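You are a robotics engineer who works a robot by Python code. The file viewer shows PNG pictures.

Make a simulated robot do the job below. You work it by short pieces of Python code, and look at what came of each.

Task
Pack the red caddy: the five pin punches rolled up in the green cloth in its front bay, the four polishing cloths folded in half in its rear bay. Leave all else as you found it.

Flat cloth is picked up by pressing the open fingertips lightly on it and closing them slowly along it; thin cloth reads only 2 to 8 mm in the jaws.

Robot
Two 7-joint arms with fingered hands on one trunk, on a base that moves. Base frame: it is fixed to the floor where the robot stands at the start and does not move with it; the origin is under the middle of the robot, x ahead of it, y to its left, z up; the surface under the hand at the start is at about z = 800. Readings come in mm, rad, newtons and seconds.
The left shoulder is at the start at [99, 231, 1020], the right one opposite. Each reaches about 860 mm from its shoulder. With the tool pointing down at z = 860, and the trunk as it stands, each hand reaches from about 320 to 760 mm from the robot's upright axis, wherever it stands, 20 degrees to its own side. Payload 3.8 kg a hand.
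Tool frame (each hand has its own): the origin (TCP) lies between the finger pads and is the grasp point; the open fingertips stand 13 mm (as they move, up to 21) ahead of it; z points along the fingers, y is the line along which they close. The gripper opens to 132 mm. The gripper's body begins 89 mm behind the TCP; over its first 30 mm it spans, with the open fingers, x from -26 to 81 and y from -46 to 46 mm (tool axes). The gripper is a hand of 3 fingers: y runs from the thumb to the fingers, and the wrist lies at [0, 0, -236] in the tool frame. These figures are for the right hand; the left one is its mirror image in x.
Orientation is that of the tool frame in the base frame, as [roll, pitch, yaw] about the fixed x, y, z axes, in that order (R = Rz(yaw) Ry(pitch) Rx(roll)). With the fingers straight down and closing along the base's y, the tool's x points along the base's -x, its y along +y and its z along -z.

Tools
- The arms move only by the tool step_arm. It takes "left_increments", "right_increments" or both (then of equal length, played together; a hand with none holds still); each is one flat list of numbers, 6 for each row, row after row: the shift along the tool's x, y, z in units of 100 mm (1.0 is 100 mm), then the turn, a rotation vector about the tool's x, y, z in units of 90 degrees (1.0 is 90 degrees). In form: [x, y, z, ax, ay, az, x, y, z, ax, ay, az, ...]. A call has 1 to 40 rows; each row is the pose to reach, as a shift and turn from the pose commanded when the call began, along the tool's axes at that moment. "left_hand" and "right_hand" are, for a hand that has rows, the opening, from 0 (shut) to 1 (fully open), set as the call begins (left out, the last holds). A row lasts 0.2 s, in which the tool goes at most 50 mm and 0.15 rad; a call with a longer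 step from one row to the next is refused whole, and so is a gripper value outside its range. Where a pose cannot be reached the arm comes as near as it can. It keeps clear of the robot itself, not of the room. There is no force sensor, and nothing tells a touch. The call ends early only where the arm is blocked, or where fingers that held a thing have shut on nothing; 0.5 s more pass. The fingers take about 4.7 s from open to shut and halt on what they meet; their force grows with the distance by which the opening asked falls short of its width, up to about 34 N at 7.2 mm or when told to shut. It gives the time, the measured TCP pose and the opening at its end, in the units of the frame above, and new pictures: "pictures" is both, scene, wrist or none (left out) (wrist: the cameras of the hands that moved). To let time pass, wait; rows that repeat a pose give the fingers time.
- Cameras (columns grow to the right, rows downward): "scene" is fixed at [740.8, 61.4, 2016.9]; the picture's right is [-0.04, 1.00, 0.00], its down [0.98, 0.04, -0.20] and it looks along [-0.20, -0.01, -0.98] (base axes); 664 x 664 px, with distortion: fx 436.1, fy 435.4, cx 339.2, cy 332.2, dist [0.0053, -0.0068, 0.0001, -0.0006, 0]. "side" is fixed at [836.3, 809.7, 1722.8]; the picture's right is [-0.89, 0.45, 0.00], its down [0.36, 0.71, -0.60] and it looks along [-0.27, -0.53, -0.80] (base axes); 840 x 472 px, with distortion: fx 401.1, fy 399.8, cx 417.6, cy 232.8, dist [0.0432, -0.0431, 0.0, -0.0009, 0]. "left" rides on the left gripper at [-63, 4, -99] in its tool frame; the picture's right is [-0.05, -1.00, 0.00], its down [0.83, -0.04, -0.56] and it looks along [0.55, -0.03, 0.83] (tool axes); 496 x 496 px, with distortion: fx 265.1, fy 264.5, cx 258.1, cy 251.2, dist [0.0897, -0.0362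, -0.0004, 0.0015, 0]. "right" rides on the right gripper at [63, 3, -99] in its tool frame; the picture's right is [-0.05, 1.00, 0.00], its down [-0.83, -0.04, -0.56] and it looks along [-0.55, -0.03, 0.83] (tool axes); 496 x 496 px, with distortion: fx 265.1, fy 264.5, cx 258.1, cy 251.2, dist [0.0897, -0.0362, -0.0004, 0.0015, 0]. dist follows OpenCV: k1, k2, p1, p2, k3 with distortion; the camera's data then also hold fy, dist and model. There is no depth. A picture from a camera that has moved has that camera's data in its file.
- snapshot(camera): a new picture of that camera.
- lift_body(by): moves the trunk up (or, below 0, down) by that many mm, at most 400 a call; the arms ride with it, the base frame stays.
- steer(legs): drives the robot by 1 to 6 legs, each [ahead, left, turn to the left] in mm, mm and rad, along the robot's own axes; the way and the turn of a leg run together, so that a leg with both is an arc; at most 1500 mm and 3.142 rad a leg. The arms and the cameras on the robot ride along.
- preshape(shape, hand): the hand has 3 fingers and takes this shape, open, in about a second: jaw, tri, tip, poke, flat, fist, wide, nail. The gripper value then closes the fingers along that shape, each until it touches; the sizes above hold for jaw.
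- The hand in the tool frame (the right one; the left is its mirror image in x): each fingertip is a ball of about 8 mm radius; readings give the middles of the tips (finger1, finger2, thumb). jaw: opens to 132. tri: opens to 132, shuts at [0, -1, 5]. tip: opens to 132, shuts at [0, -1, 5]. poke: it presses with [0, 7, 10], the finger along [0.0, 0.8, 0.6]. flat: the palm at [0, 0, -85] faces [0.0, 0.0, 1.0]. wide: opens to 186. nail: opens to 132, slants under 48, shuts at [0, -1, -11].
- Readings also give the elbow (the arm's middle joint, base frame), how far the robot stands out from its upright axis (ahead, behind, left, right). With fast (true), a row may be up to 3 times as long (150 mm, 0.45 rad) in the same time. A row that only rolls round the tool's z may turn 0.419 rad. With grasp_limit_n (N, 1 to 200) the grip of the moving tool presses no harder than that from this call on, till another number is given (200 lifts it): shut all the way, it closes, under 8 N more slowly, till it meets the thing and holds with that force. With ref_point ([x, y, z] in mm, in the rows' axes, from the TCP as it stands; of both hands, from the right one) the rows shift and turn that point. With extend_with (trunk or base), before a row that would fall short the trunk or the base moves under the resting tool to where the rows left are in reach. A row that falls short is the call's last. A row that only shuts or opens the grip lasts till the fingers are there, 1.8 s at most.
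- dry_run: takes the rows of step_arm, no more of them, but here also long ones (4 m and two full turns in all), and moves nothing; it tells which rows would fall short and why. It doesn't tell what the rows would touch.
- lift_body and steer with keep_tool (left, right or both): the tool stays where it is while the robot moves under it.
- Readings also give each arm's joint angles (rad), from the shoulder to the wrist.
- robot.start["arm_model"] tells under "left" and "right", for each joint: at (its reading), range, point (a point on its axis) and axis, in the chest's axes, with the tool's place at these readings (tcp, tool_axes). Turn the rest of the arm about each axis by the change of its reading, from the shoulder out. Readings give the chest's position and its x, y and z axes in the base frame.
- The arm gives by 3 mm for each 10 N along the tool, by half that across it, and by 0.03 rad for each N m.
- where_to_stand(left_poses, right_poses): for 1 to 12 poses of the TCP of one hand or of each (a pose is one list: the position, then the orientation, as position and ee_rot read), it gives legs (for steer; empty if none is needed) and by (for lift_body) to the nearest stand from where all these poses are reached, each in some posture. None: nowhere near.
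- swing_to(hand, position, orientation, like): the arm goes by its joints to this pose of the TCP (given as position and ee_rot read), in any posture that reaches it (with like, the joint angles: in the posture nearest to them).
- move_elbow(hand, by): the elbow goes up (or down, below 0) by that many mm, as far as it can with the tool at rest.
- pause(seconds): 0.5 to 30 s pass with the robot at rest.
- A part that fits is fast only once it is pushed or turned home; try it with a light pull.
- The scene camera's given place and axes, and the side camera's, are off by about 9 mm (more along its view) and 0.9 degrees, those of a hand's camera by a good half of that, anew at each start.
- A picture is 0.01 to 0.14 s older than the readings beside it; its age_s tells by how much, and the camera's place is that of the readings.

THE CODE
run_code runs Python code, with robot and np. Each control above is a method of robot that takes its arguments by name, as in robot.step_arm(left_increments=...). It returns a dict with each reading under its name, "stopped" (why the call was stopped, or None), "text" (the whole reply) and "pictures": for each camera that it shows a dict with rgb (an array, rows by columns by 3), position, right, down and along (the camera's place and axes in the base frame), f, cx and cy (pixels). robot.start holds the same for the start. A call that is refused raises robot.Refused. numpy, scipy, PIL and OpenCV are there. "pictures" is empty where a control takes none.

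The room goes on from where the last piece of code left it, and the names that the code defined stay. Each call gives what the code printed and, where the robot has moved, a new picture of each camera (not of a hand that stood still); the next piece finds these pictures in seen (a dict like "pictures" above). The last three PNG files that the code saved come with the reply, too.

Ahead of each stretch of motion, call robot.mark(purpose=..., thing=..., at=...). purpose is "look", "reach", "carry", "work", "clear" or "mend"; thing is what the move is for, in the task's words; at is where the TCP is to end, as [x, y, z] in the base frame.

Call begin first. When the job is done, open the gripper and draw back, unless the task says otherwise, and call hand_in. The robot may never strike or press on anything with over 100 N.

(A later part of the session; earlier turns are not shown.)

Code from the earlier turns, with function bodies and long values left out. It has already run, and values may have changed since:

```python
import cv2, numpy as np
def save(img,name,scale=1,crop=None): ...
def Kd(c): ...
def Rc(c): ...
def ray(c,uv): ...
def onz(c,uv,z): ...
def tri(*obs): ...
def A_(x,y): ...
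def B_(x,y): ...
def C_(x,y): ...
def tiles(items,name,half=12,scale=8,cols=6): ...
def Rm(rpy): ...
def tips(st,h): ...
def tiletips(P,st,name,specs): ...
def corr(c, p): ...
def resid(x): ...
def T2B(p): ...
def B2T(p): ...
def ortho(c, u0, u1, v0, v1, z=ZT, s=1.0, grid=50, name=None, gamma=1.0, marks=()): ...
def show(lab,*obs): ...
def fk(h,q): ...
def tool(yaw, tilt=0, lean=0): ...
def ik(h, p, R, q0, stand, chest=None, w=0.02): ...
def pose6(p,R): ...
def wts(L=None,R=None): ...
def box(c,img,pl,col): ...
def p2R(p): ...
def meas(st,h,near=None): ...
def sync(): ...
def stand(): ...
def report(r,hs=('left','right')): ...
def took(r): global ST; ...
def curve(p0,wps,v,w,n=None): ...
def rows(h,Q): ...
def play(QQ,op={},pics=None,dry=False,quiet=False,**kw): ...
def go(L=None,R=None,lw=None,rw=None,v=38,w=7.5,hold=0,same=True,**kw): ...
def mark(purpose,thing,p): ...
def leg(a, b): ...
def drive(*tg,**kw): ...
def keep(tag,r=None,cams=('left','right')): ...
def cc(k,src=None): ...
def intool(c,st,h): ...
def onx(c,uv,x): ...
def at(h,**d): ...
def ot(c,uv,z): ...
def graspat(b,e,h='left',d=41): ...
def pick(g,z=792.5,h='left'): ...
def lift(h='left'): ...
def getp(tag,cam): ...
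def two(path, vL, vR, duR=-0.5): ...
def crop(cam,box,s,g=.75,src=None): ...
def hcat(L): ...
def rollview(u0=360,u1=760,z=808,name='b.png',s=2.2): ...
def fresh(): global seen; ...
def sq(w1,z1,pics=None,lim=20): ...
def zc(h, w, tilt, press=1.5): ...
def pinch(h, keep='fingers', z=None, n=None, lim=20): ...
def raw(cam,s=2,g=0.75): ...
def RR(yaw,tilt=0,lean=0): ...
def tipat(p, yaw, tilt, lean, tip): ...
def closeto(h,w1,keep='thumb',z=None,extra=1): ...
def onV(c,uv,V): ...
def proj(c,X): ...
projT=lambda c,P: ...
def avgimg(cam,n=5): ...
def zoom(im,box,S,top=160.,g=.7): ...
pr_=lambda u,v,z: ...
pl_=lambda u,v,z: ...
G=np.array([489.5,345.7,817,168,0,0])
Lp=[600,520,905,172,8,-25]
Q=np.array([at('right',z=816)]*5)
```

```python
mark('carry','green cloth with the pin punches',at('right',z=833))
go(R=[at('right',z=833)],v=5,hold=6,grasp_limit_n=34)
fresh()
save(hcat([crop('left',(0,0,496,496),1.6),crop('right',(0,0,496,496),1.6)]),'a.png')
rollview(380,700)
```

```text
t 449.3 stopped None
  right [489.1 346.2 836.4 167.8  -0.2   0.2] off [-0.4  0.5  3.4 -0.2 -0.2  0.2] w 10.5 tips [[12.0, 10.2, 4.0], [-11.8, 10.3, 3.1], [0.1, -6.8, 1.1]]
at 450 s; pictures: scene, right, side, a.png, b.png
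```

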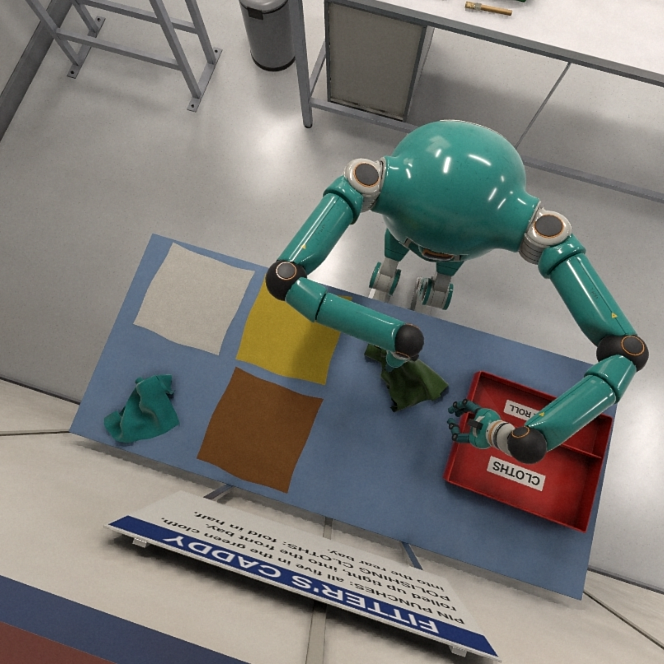

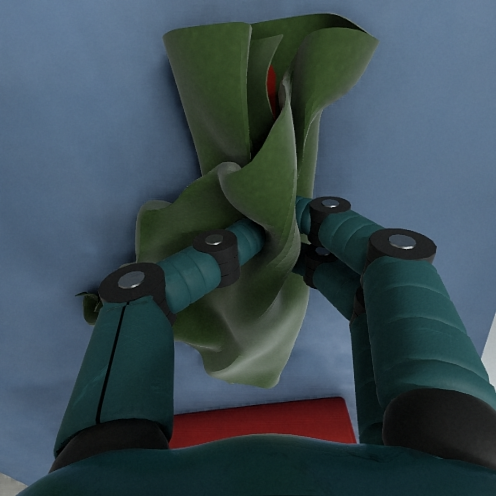

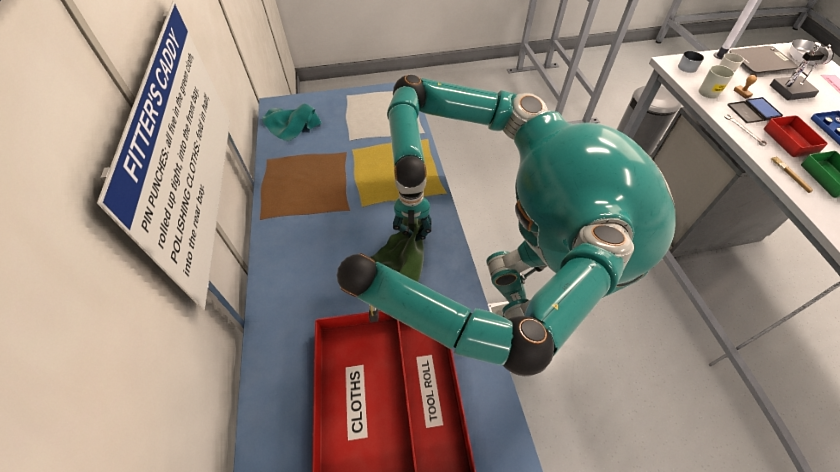

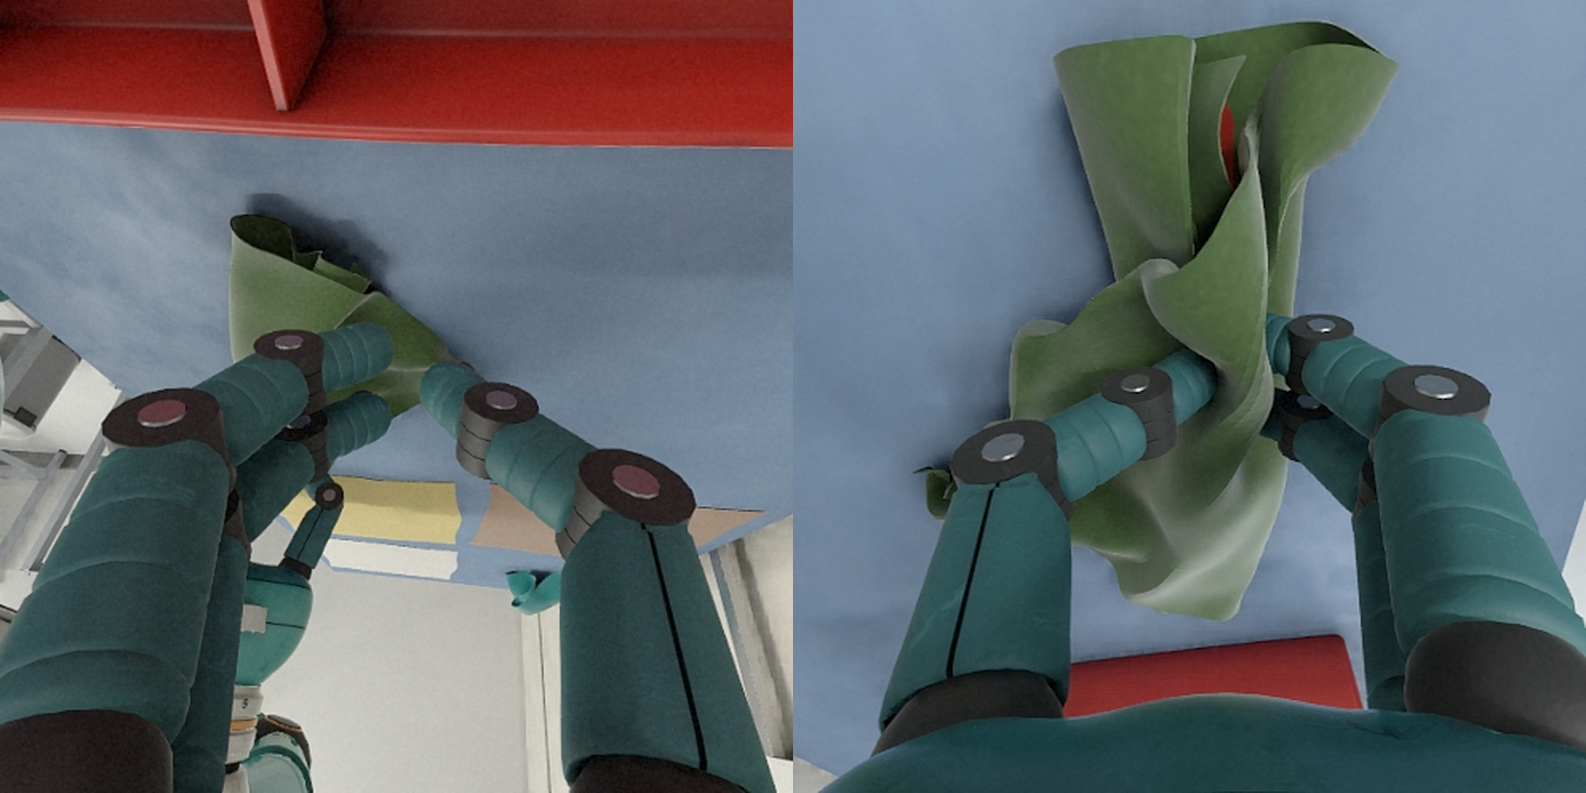

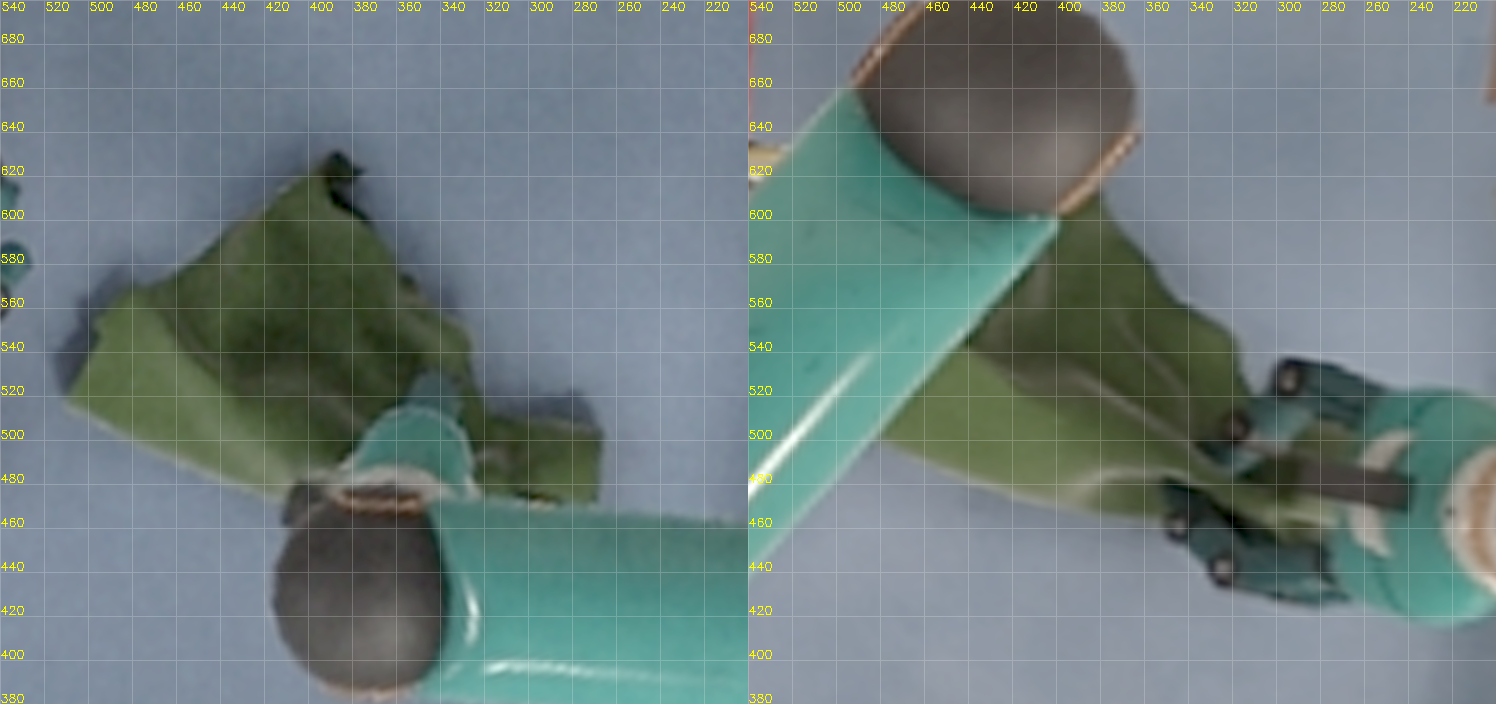

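```python
mark('carry','green cloth with the pin punches',at('right',z=852))
go(R=[at('right',z=852)],v=7,hold=1,grasp_limit_n=34)
fresh()
save(hcat([crop('left',(0,0,496,496),1.6),crop('right',(0,0,496,496),1.6)]),'a.png')
rollview(380,700)
```

```text
t 451.2 stopped None
  right [489.8 346.1 851.5 167.8  -0.1  -0. ] off [ 0.3  0.4 -0.5 -0.2 -0.1 -0. ] w 6.8 tips [[10.8, 9.3, 4.3], [-12.3, 7.4, 3.9], [-0.2, -4.5, 0.8]]
at 451 s; pictures: scene, right, side, a.png, b.png
```

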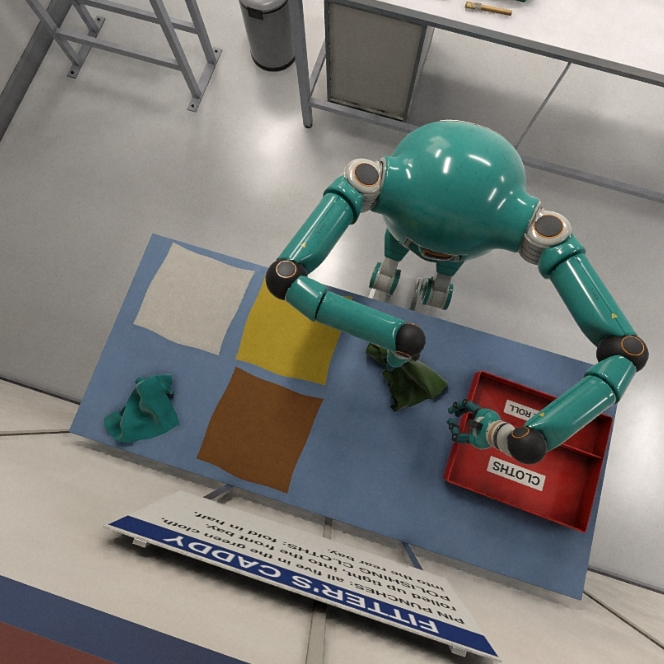

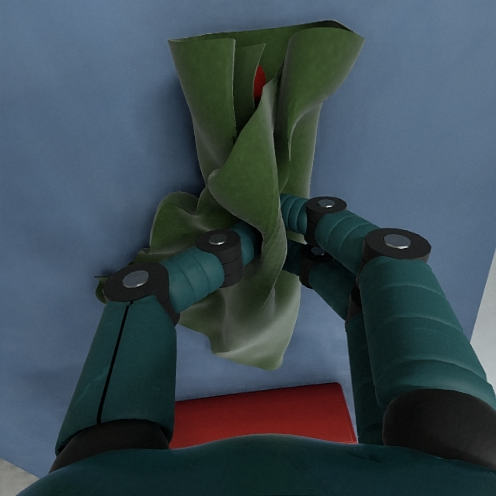

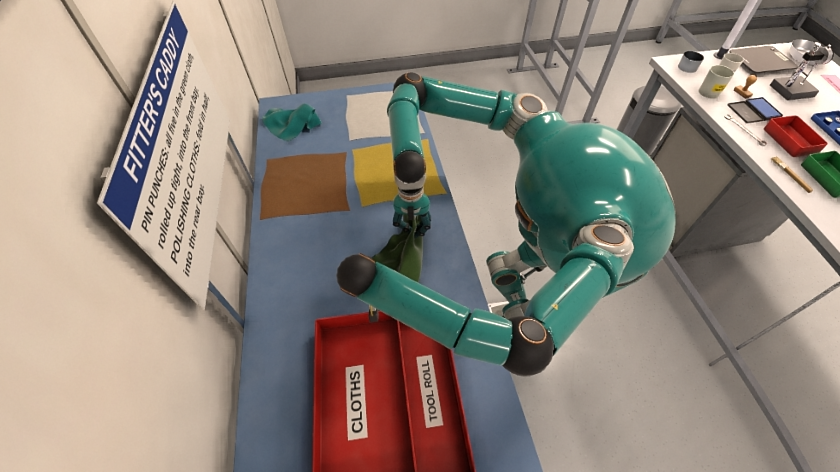

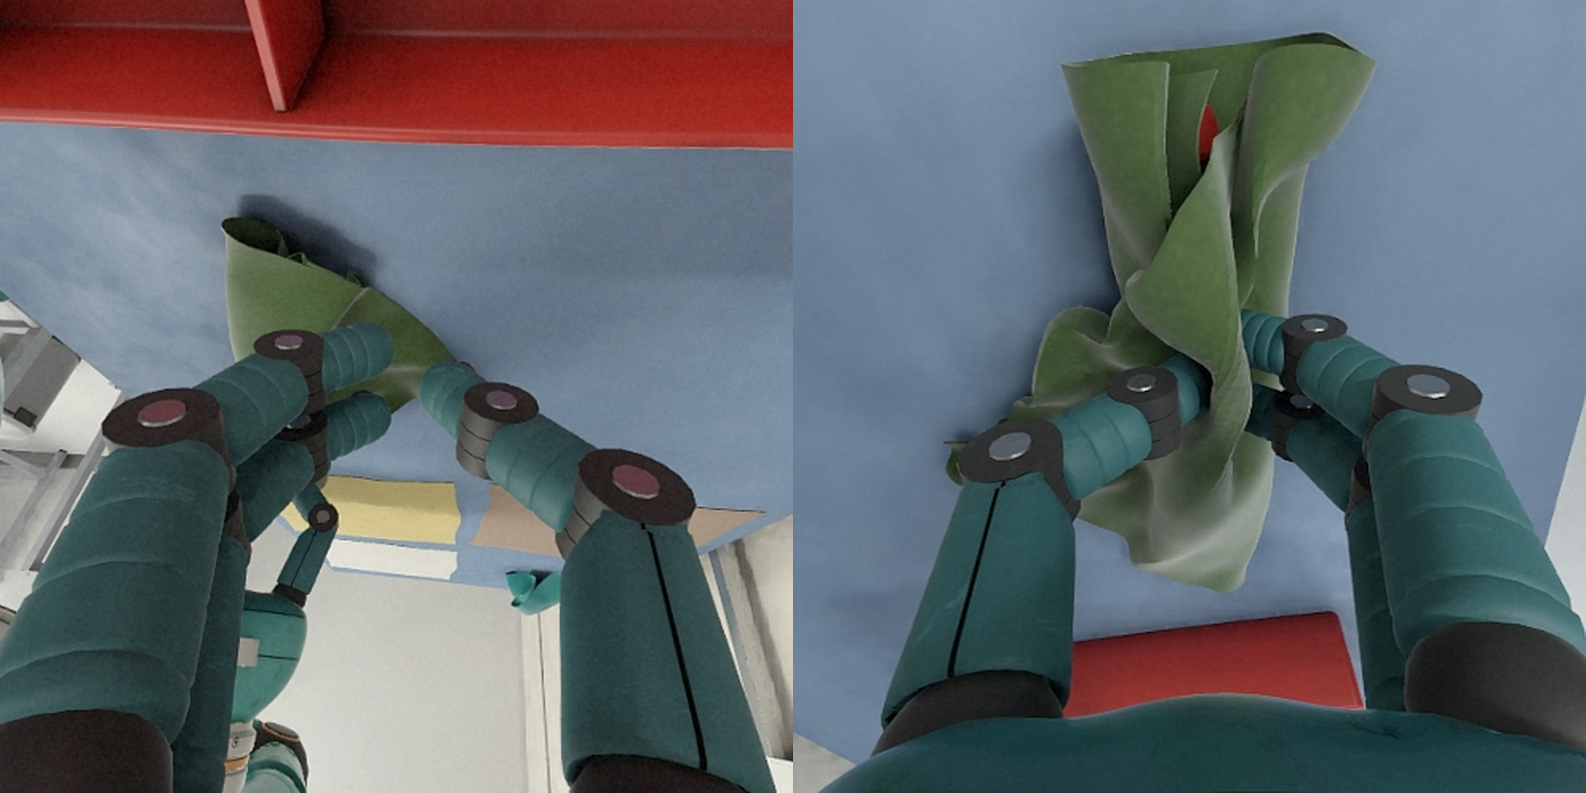

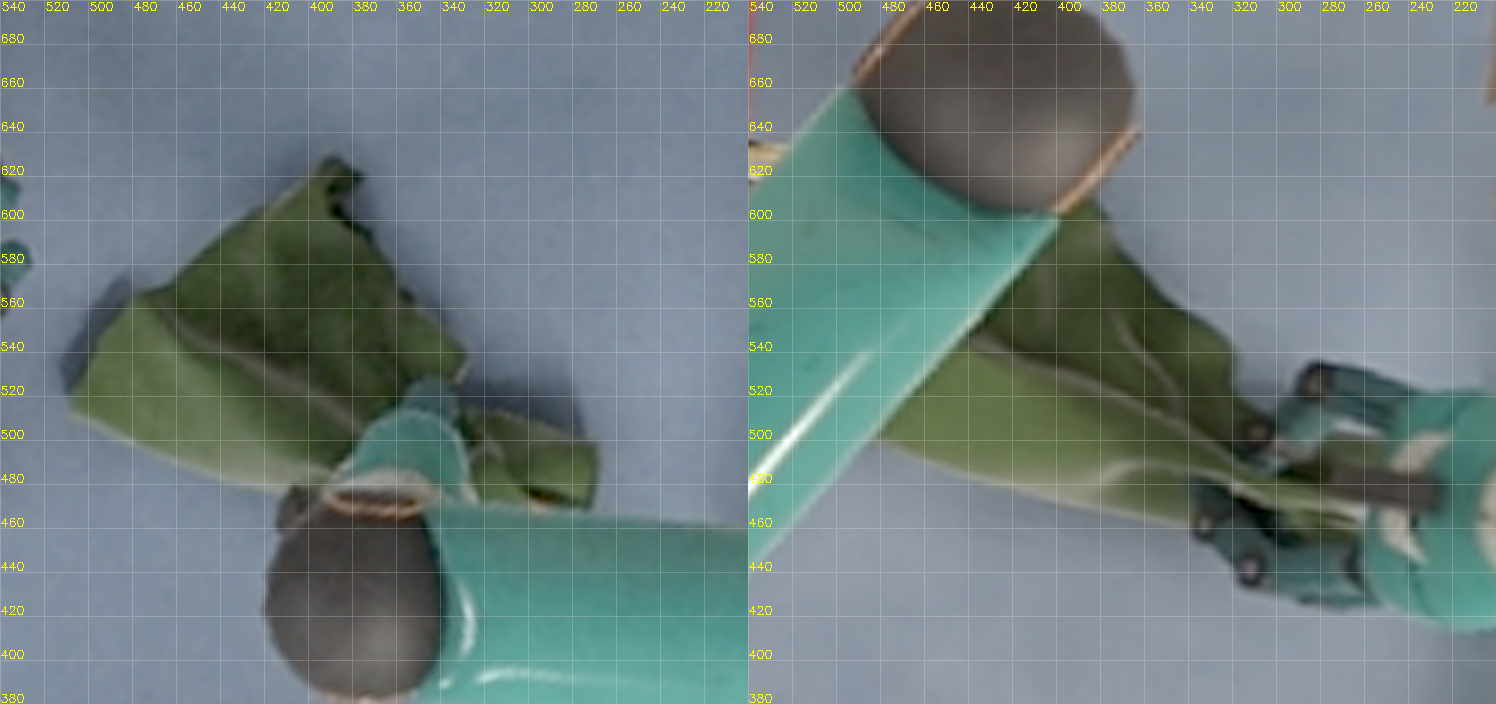

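```python
mark('carry','green cloth with the pin punches',at('right',z=875))
go(R=[at('right',z=875)],v=8,hold=1,grasp_limit_n=34)
fresh()
save(hcat([crop('left',(0,0,496,496),1.6),crop('right',(0,0,496,496),1.6)]),'a.png')
rollview(380,700)
```

```text
t 452.6 stopped None
  right [489.8 346.  874.9 167.8  -0.1   0.1] off [ 0.3  0.3 -0.1 -0.2 -0.1  0.1] w 6.8 tips [[10.8, 9.3, 4.3], [-12.3, 7.4, 3.9], [-0.2, -4.5, 0.8]]
at 453 s; pictures: scene, right, side, a.png, b.png
```

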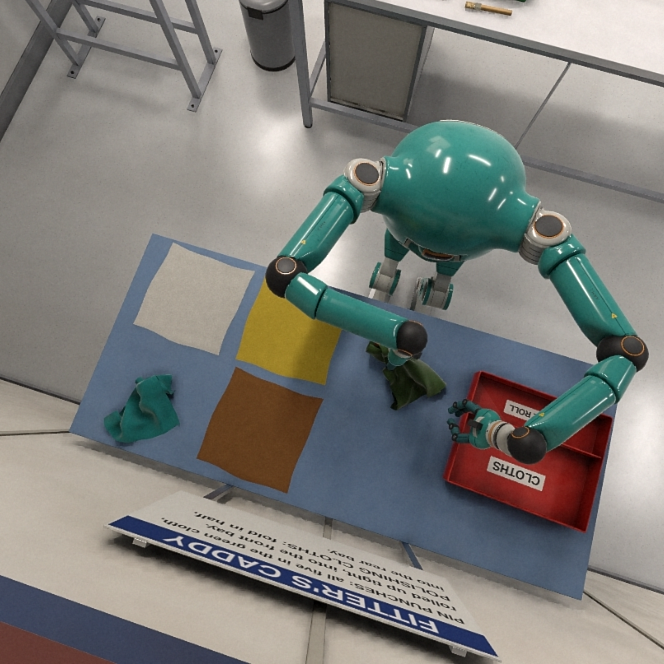

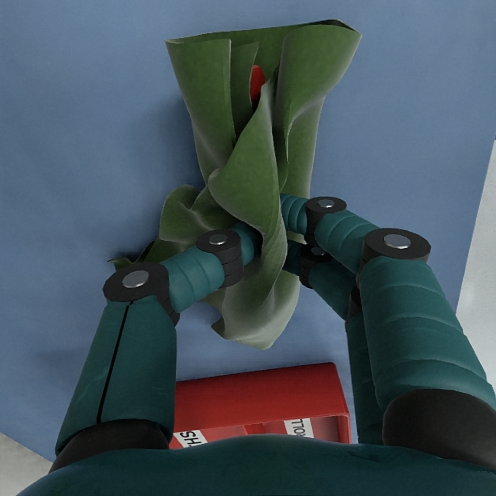

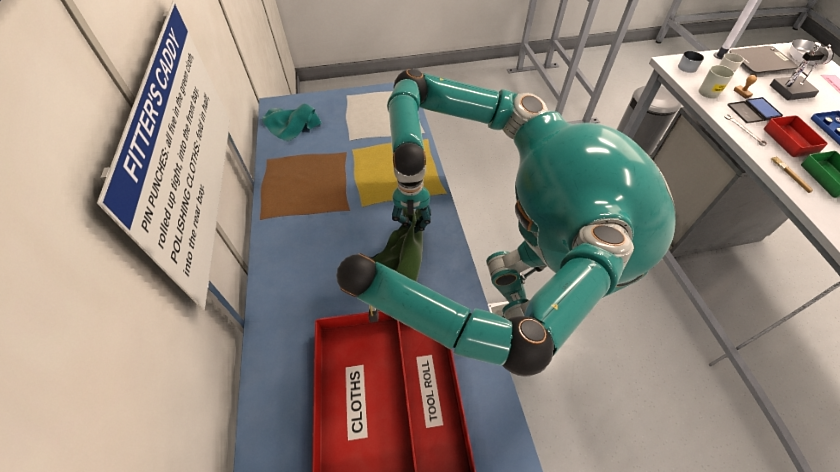

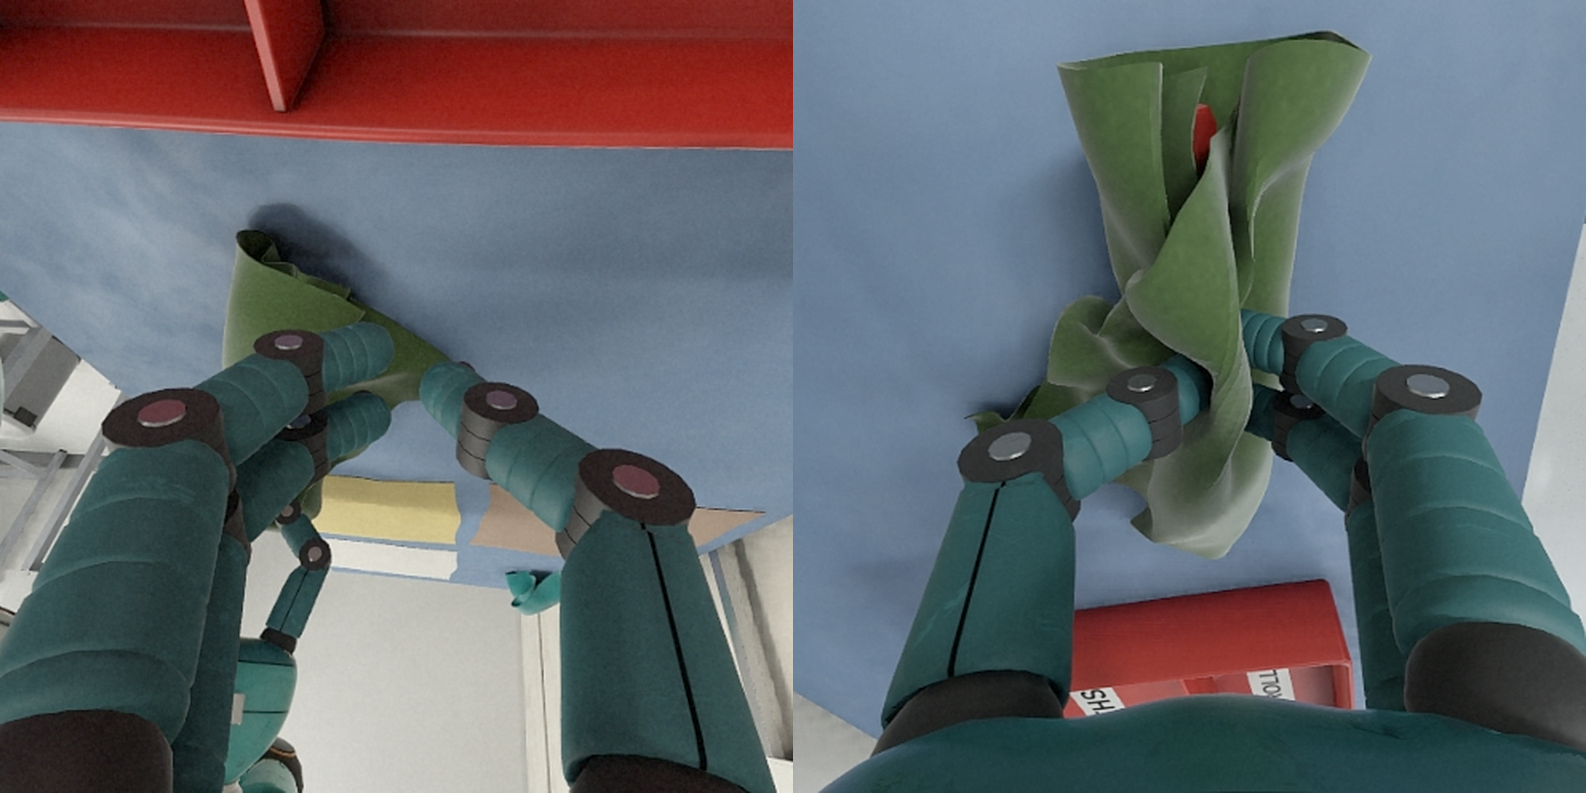

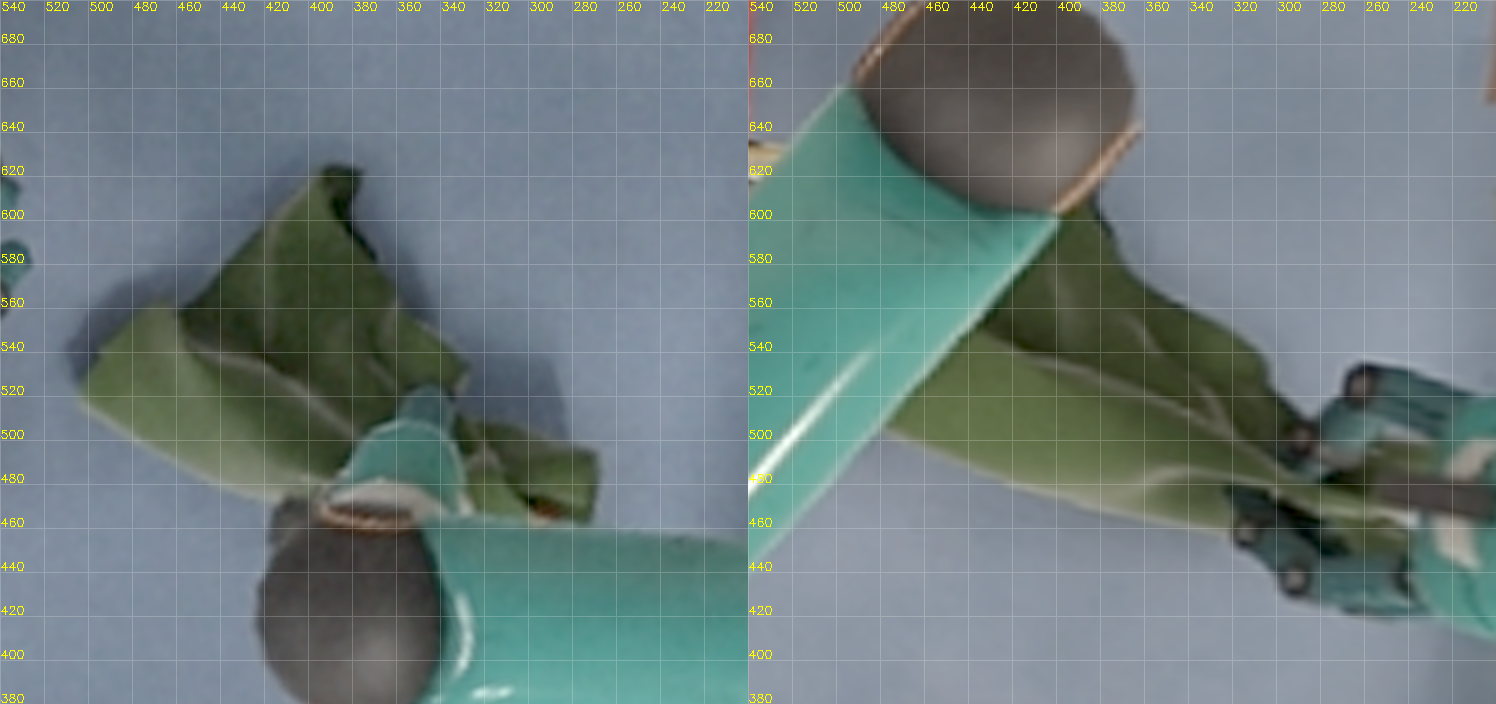

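```python
Rup=[500,350,1015,177,0,0]; Lup=[545,560,1010,177,0,-15]
go(L=[at('left',dz=30,dv=15),Lup],R=[at('right',dz=40),Rup],v=16,dry=True)
```

```text
11 rows: every row is in reach
left fingertips at the last pose, as now bent (base frame): [[667.0, 406.0, 1002.0], [659.0, 384.0, 1008.0], [687.0, 387.0, 1006.0]]
right fingertips at the last pose, as now bent (base frame): [[564.0, 194.0, 1011.0], [572.0, 216.0, 1011.0], [581.0, 201.0, 1014.0]]
at 453 s; pictures: scene, side
```

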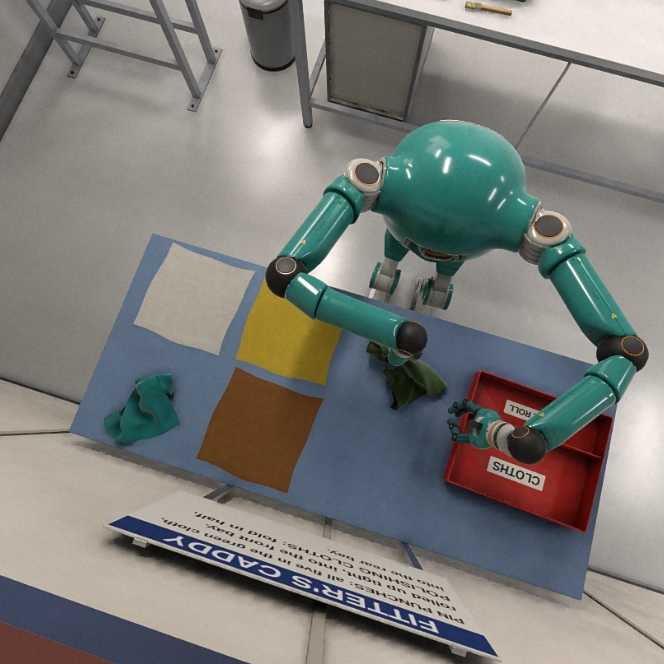

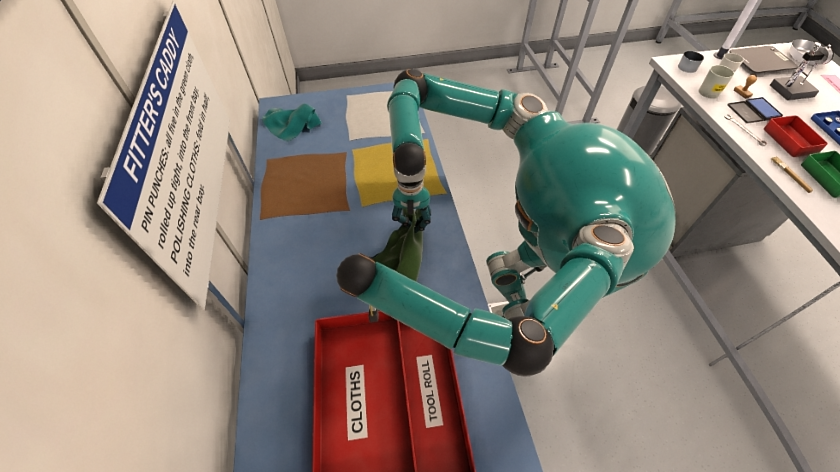

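```python
R1=[494,347,935,172,0,0]; L1=[545,585,935,177,0,-22]
mark('carry','green cloth with the pin punches',R1)
go(L=[L1],R=[R1],lw=100,v=13,grasp_limit_n=34)
fresh()
save(hcat([crop('left',(0,0,496,496),1.6),crop('right',(0,0,496,496),1.6)]),'a.png')
rollview(380,700,z=880)
```

```text
t 455.0 stopped None
  left [544.1 584.9 935.  177.1   0.1 -22.2] off [-0.9 -0.1  0.   0.1  0.1 -0.2] w 99.5 tips [[-12.5, 58.2, 5.0], [12.3, 56.7, 4.5], [0.3, -59.1, 5.7]]
  right [494.5 347.5 935.4 172.    0.2   0.1] off [0.5 0.5 0.4 0.  0.2 0.1] w 6.5 tips [[10.8, 9.3, 4.3], [-12.3, 7.4, 3.9], [-0.2, -4.5, 0.8]]
at 456 s; pictures: scene, right, left, side, a.png, b.png
```

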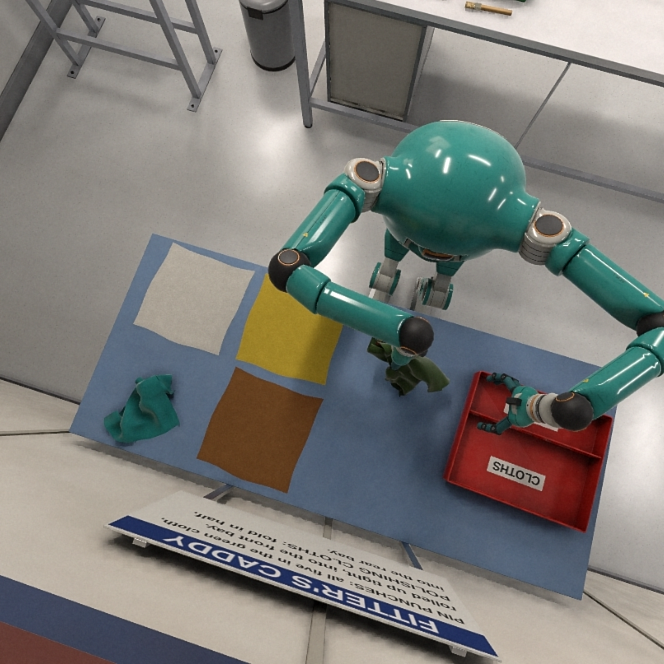

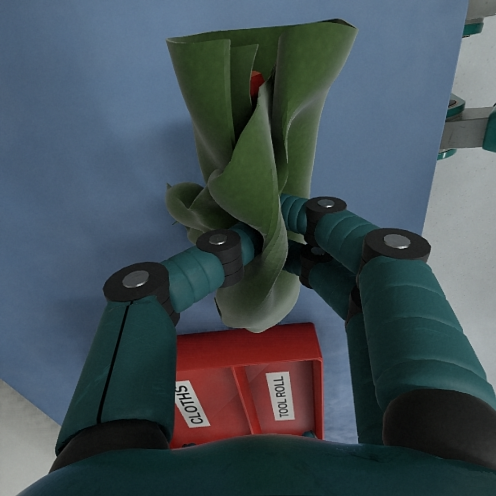

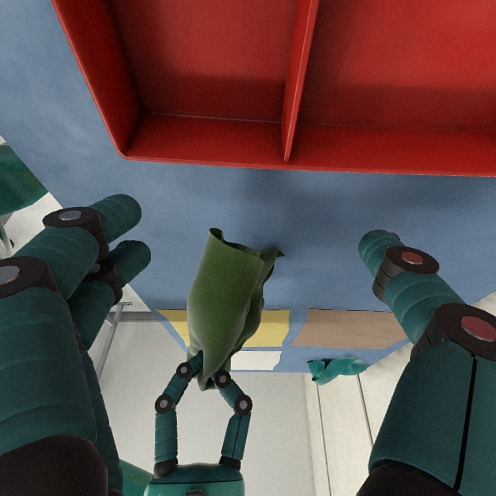

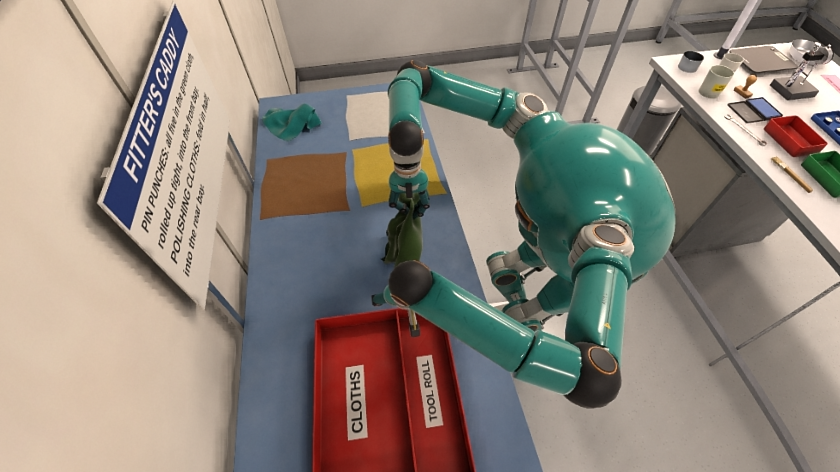

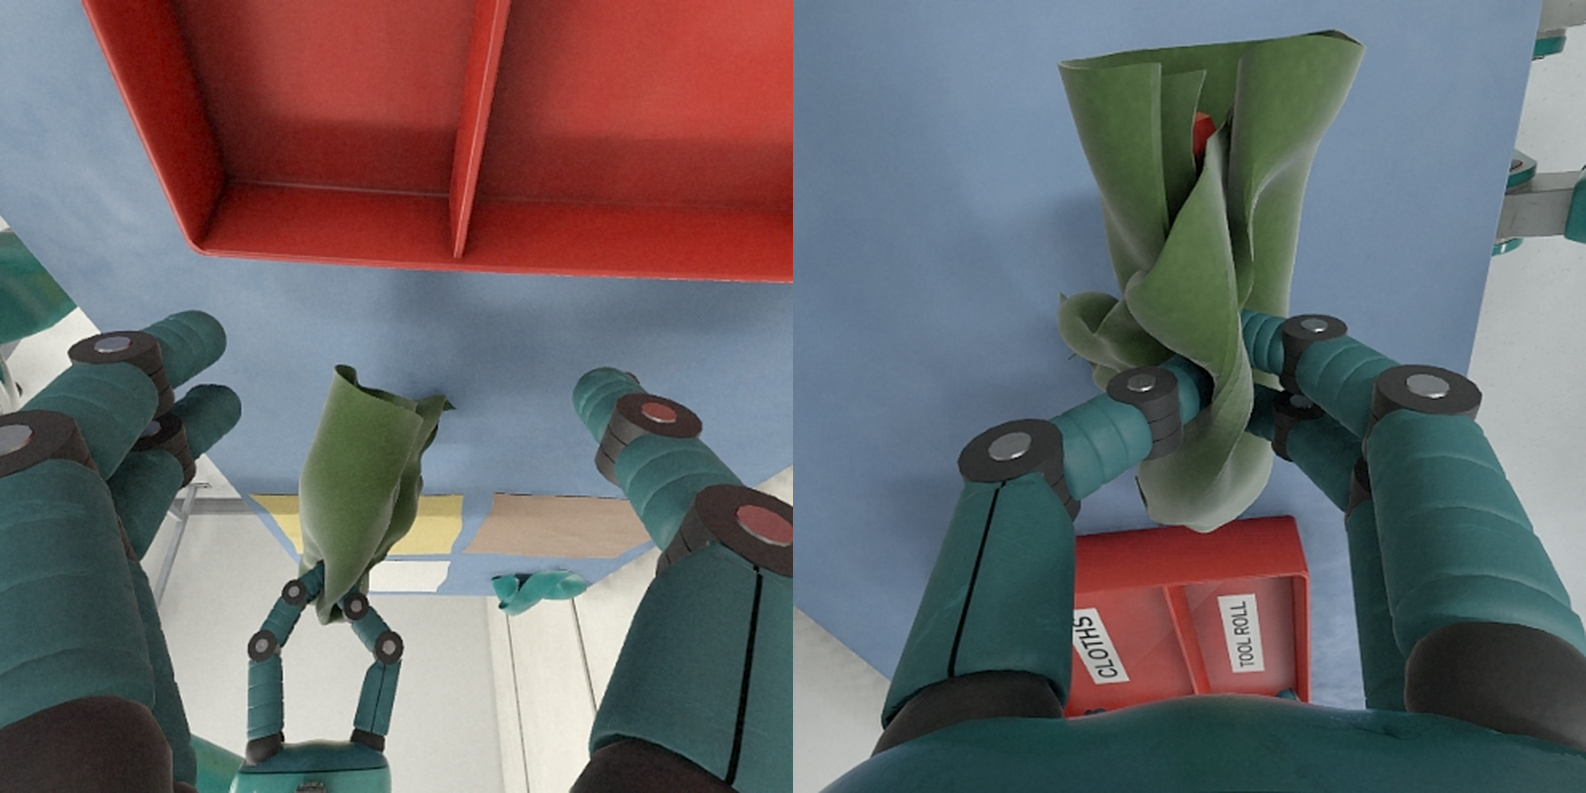

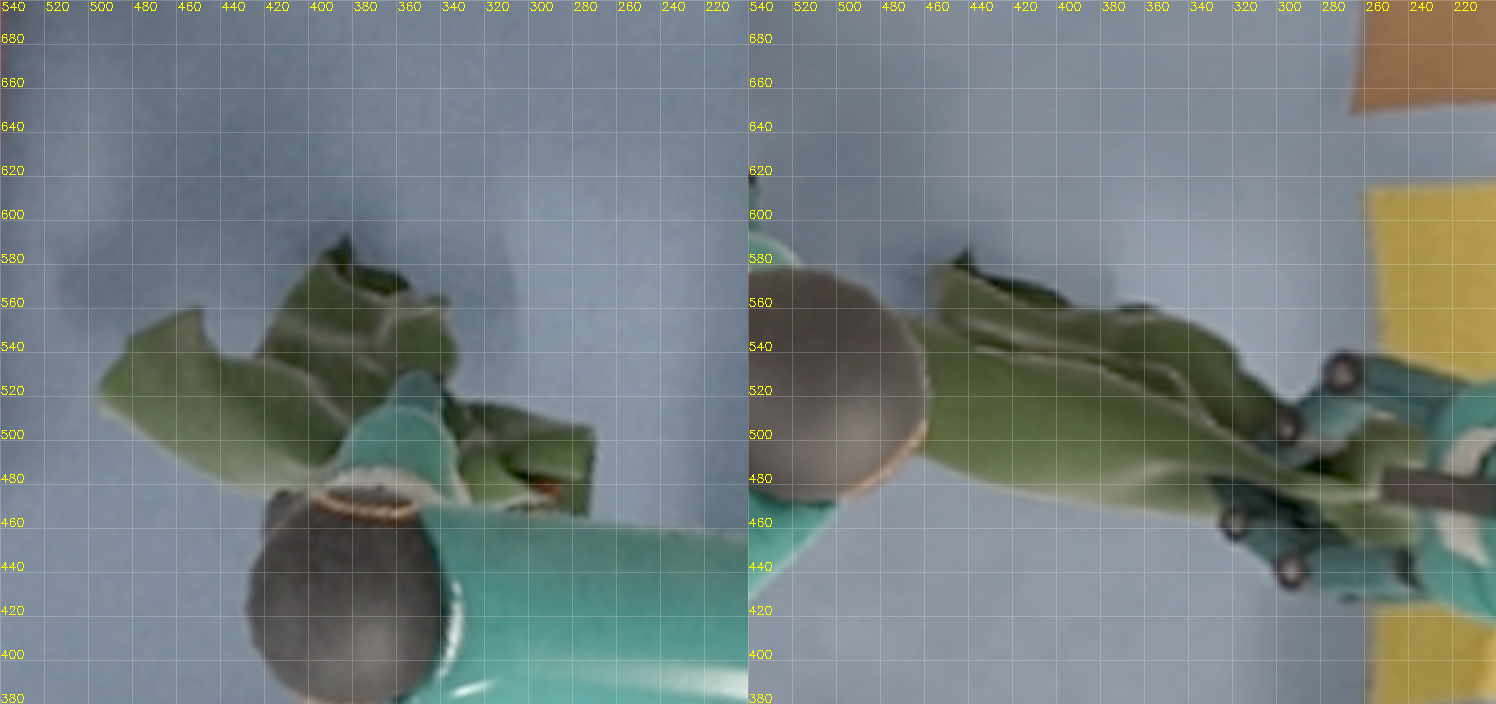

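```python
cS,cD,cL,cR=cc('scene'),cc('side'),cc('left'),cc('right')
def px(c,u,v,z): return projT(c,np.array([[u,v,z]],float))[0]
for nm,ul,(u,v) in [('pin end front corner',(215,229),(521,496)),('pin end rear',(263,255),(560,450)),('tail tip',(284,255),(592,383))]:
    X,res=tri((cL,ul),(cS,px(cS,u,v,880))); print(nm,B2T(X).round(0),res)
# butt end
for nm,ur,(u,v) in [('butt rear corner',(167,40),(505,272)),('red butt',(257,73),(478,287))]:
    X,res=tri((cR,ur),(cS,px(cS,u,v,880))); print(nm,B2T(X).round(0),res)
save(hcat([crop('left',(140,200,340,420),4),crop('scene',(350,320,470,410),8,g=.6)]),'a.png')
save(crop('side',(340,150,480,300),6,g=.6),'c.png')
```

```text
pin end front corner [513. 501. 857.] [4.1 4.1]
pin end rear [554. 454. 853.] [2.6 2.6]
tail tip [583. 390. 811.] [2.6 2.6]
butt rear corner [512. 272. 922.] [0.7 0.7]
red butt [484. 287. 912.] [0.5 0.5]
at 456 s; pictures: a.png, c.png
```

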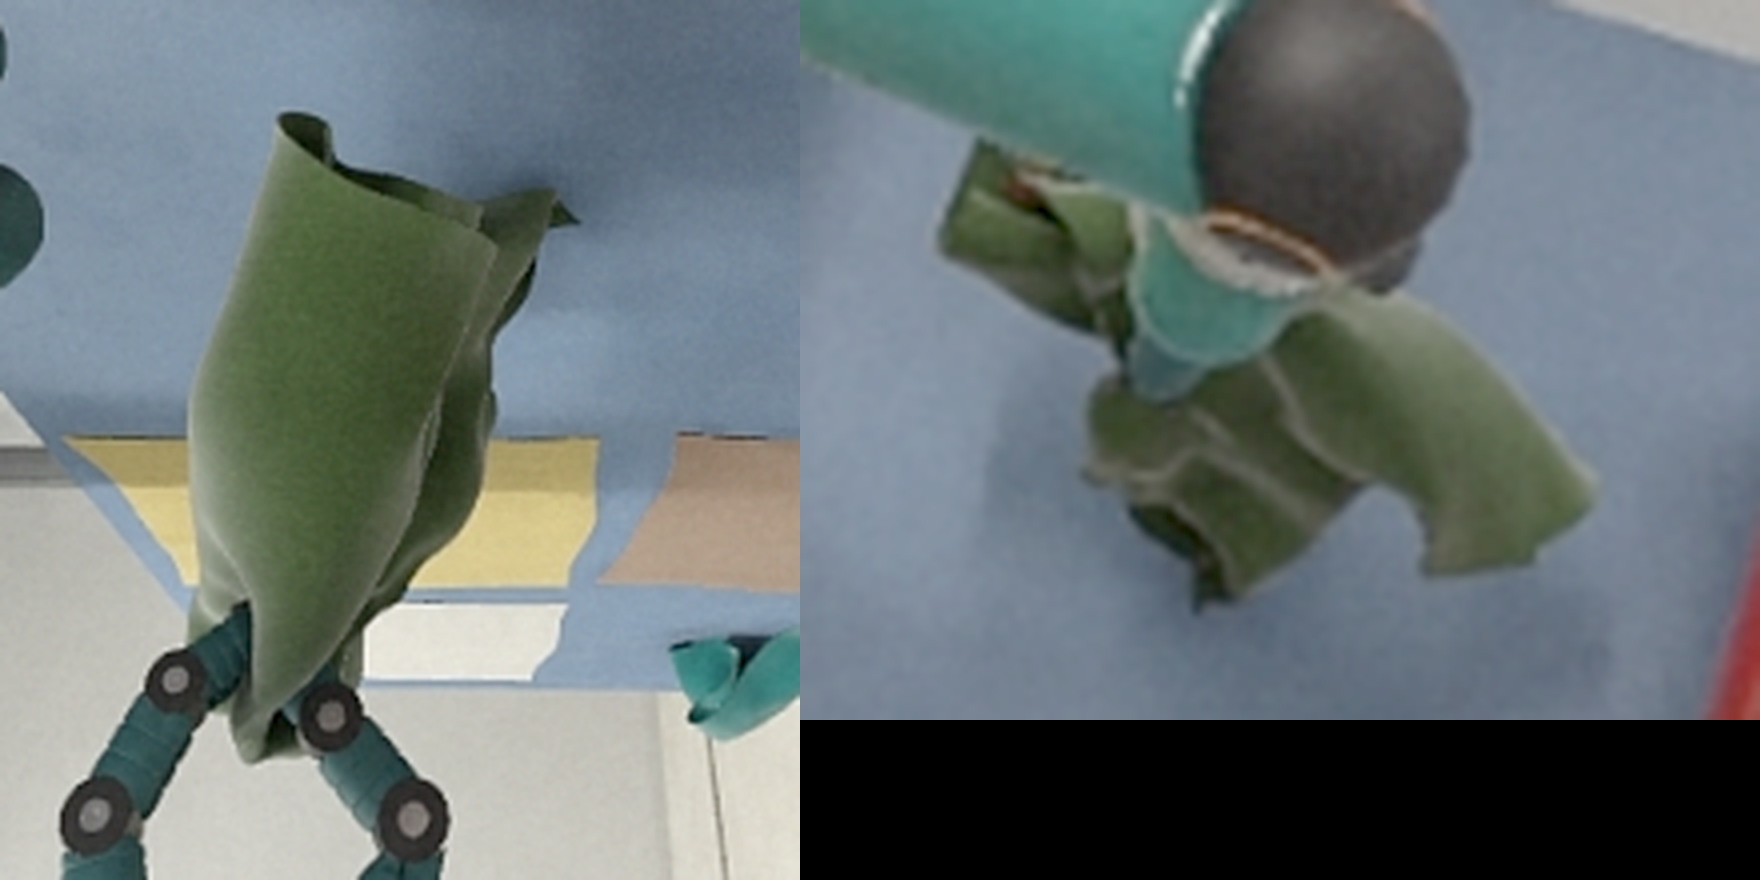

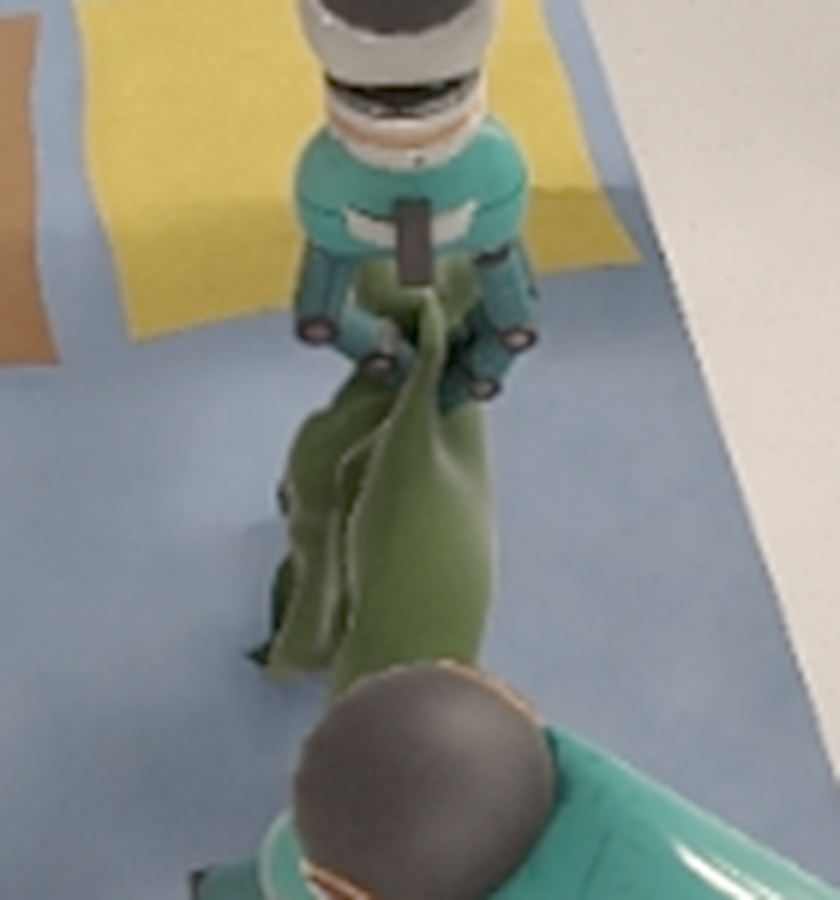

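```python
R2=[398,350,968,183,0,0]; L2=[455,585,950,178,0,-22]
go(L=[L2],R=[[480,348,962,175,0,0],R2],v=16,dry=True)
```

```text
10 rows: every row is in reach
left fingertips at the last pose, as now bent (base frame): [[543.0, 467.0, 940.0], [537.0, 446.0, 949.0], [651.0, 421.0, 946.0]]
right fingertips at the last pose, as now bent (base frame): [[467.0, 220.0, 964.0], [474.0, 243.0, 964.0], [481.0, 229.0, 968.0]]
at 459 s; pictures: scene, side
```

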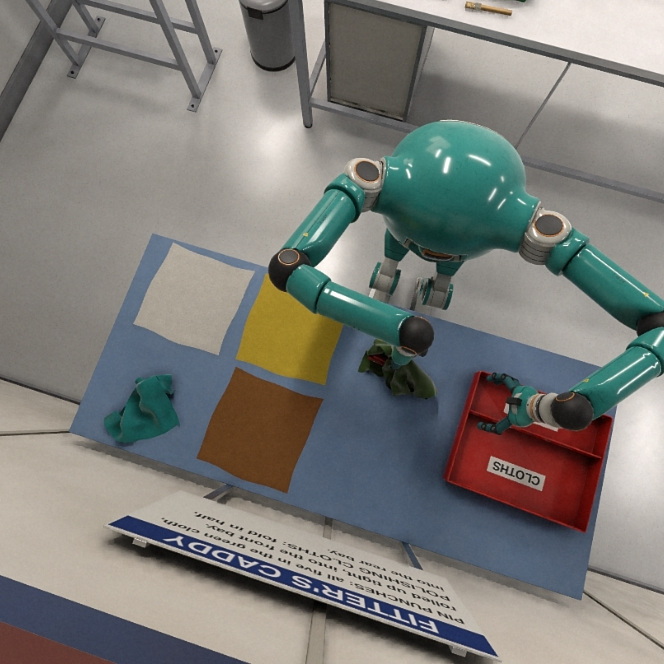

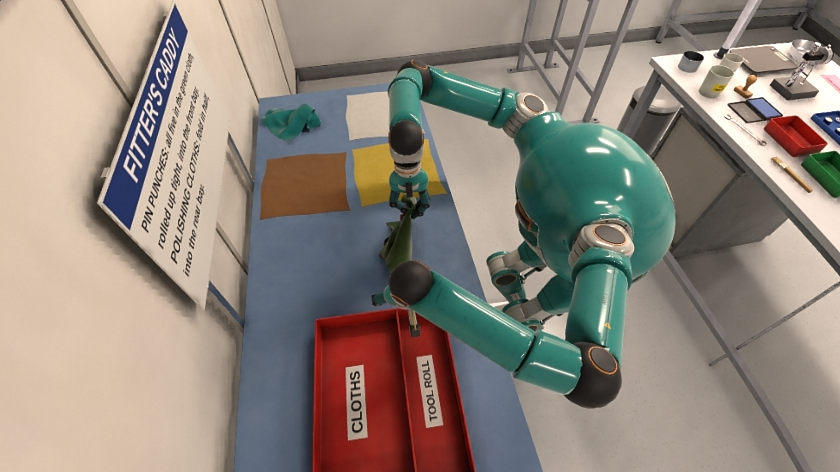

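```python
fresh()
save(hcat([crop('left',(0,0,496,496),1.6),crop('right',(0,0,496,496),1.6)]),'a.png')
save(hcat([crop('left',(140,200,340,420),4),crop('scene',(345,320,465,410),8,g=.6)]),'c.png')
rollview(380,700,z=820)
```

```text
at 461 s; pictures: a.png, c.png, b.png
```

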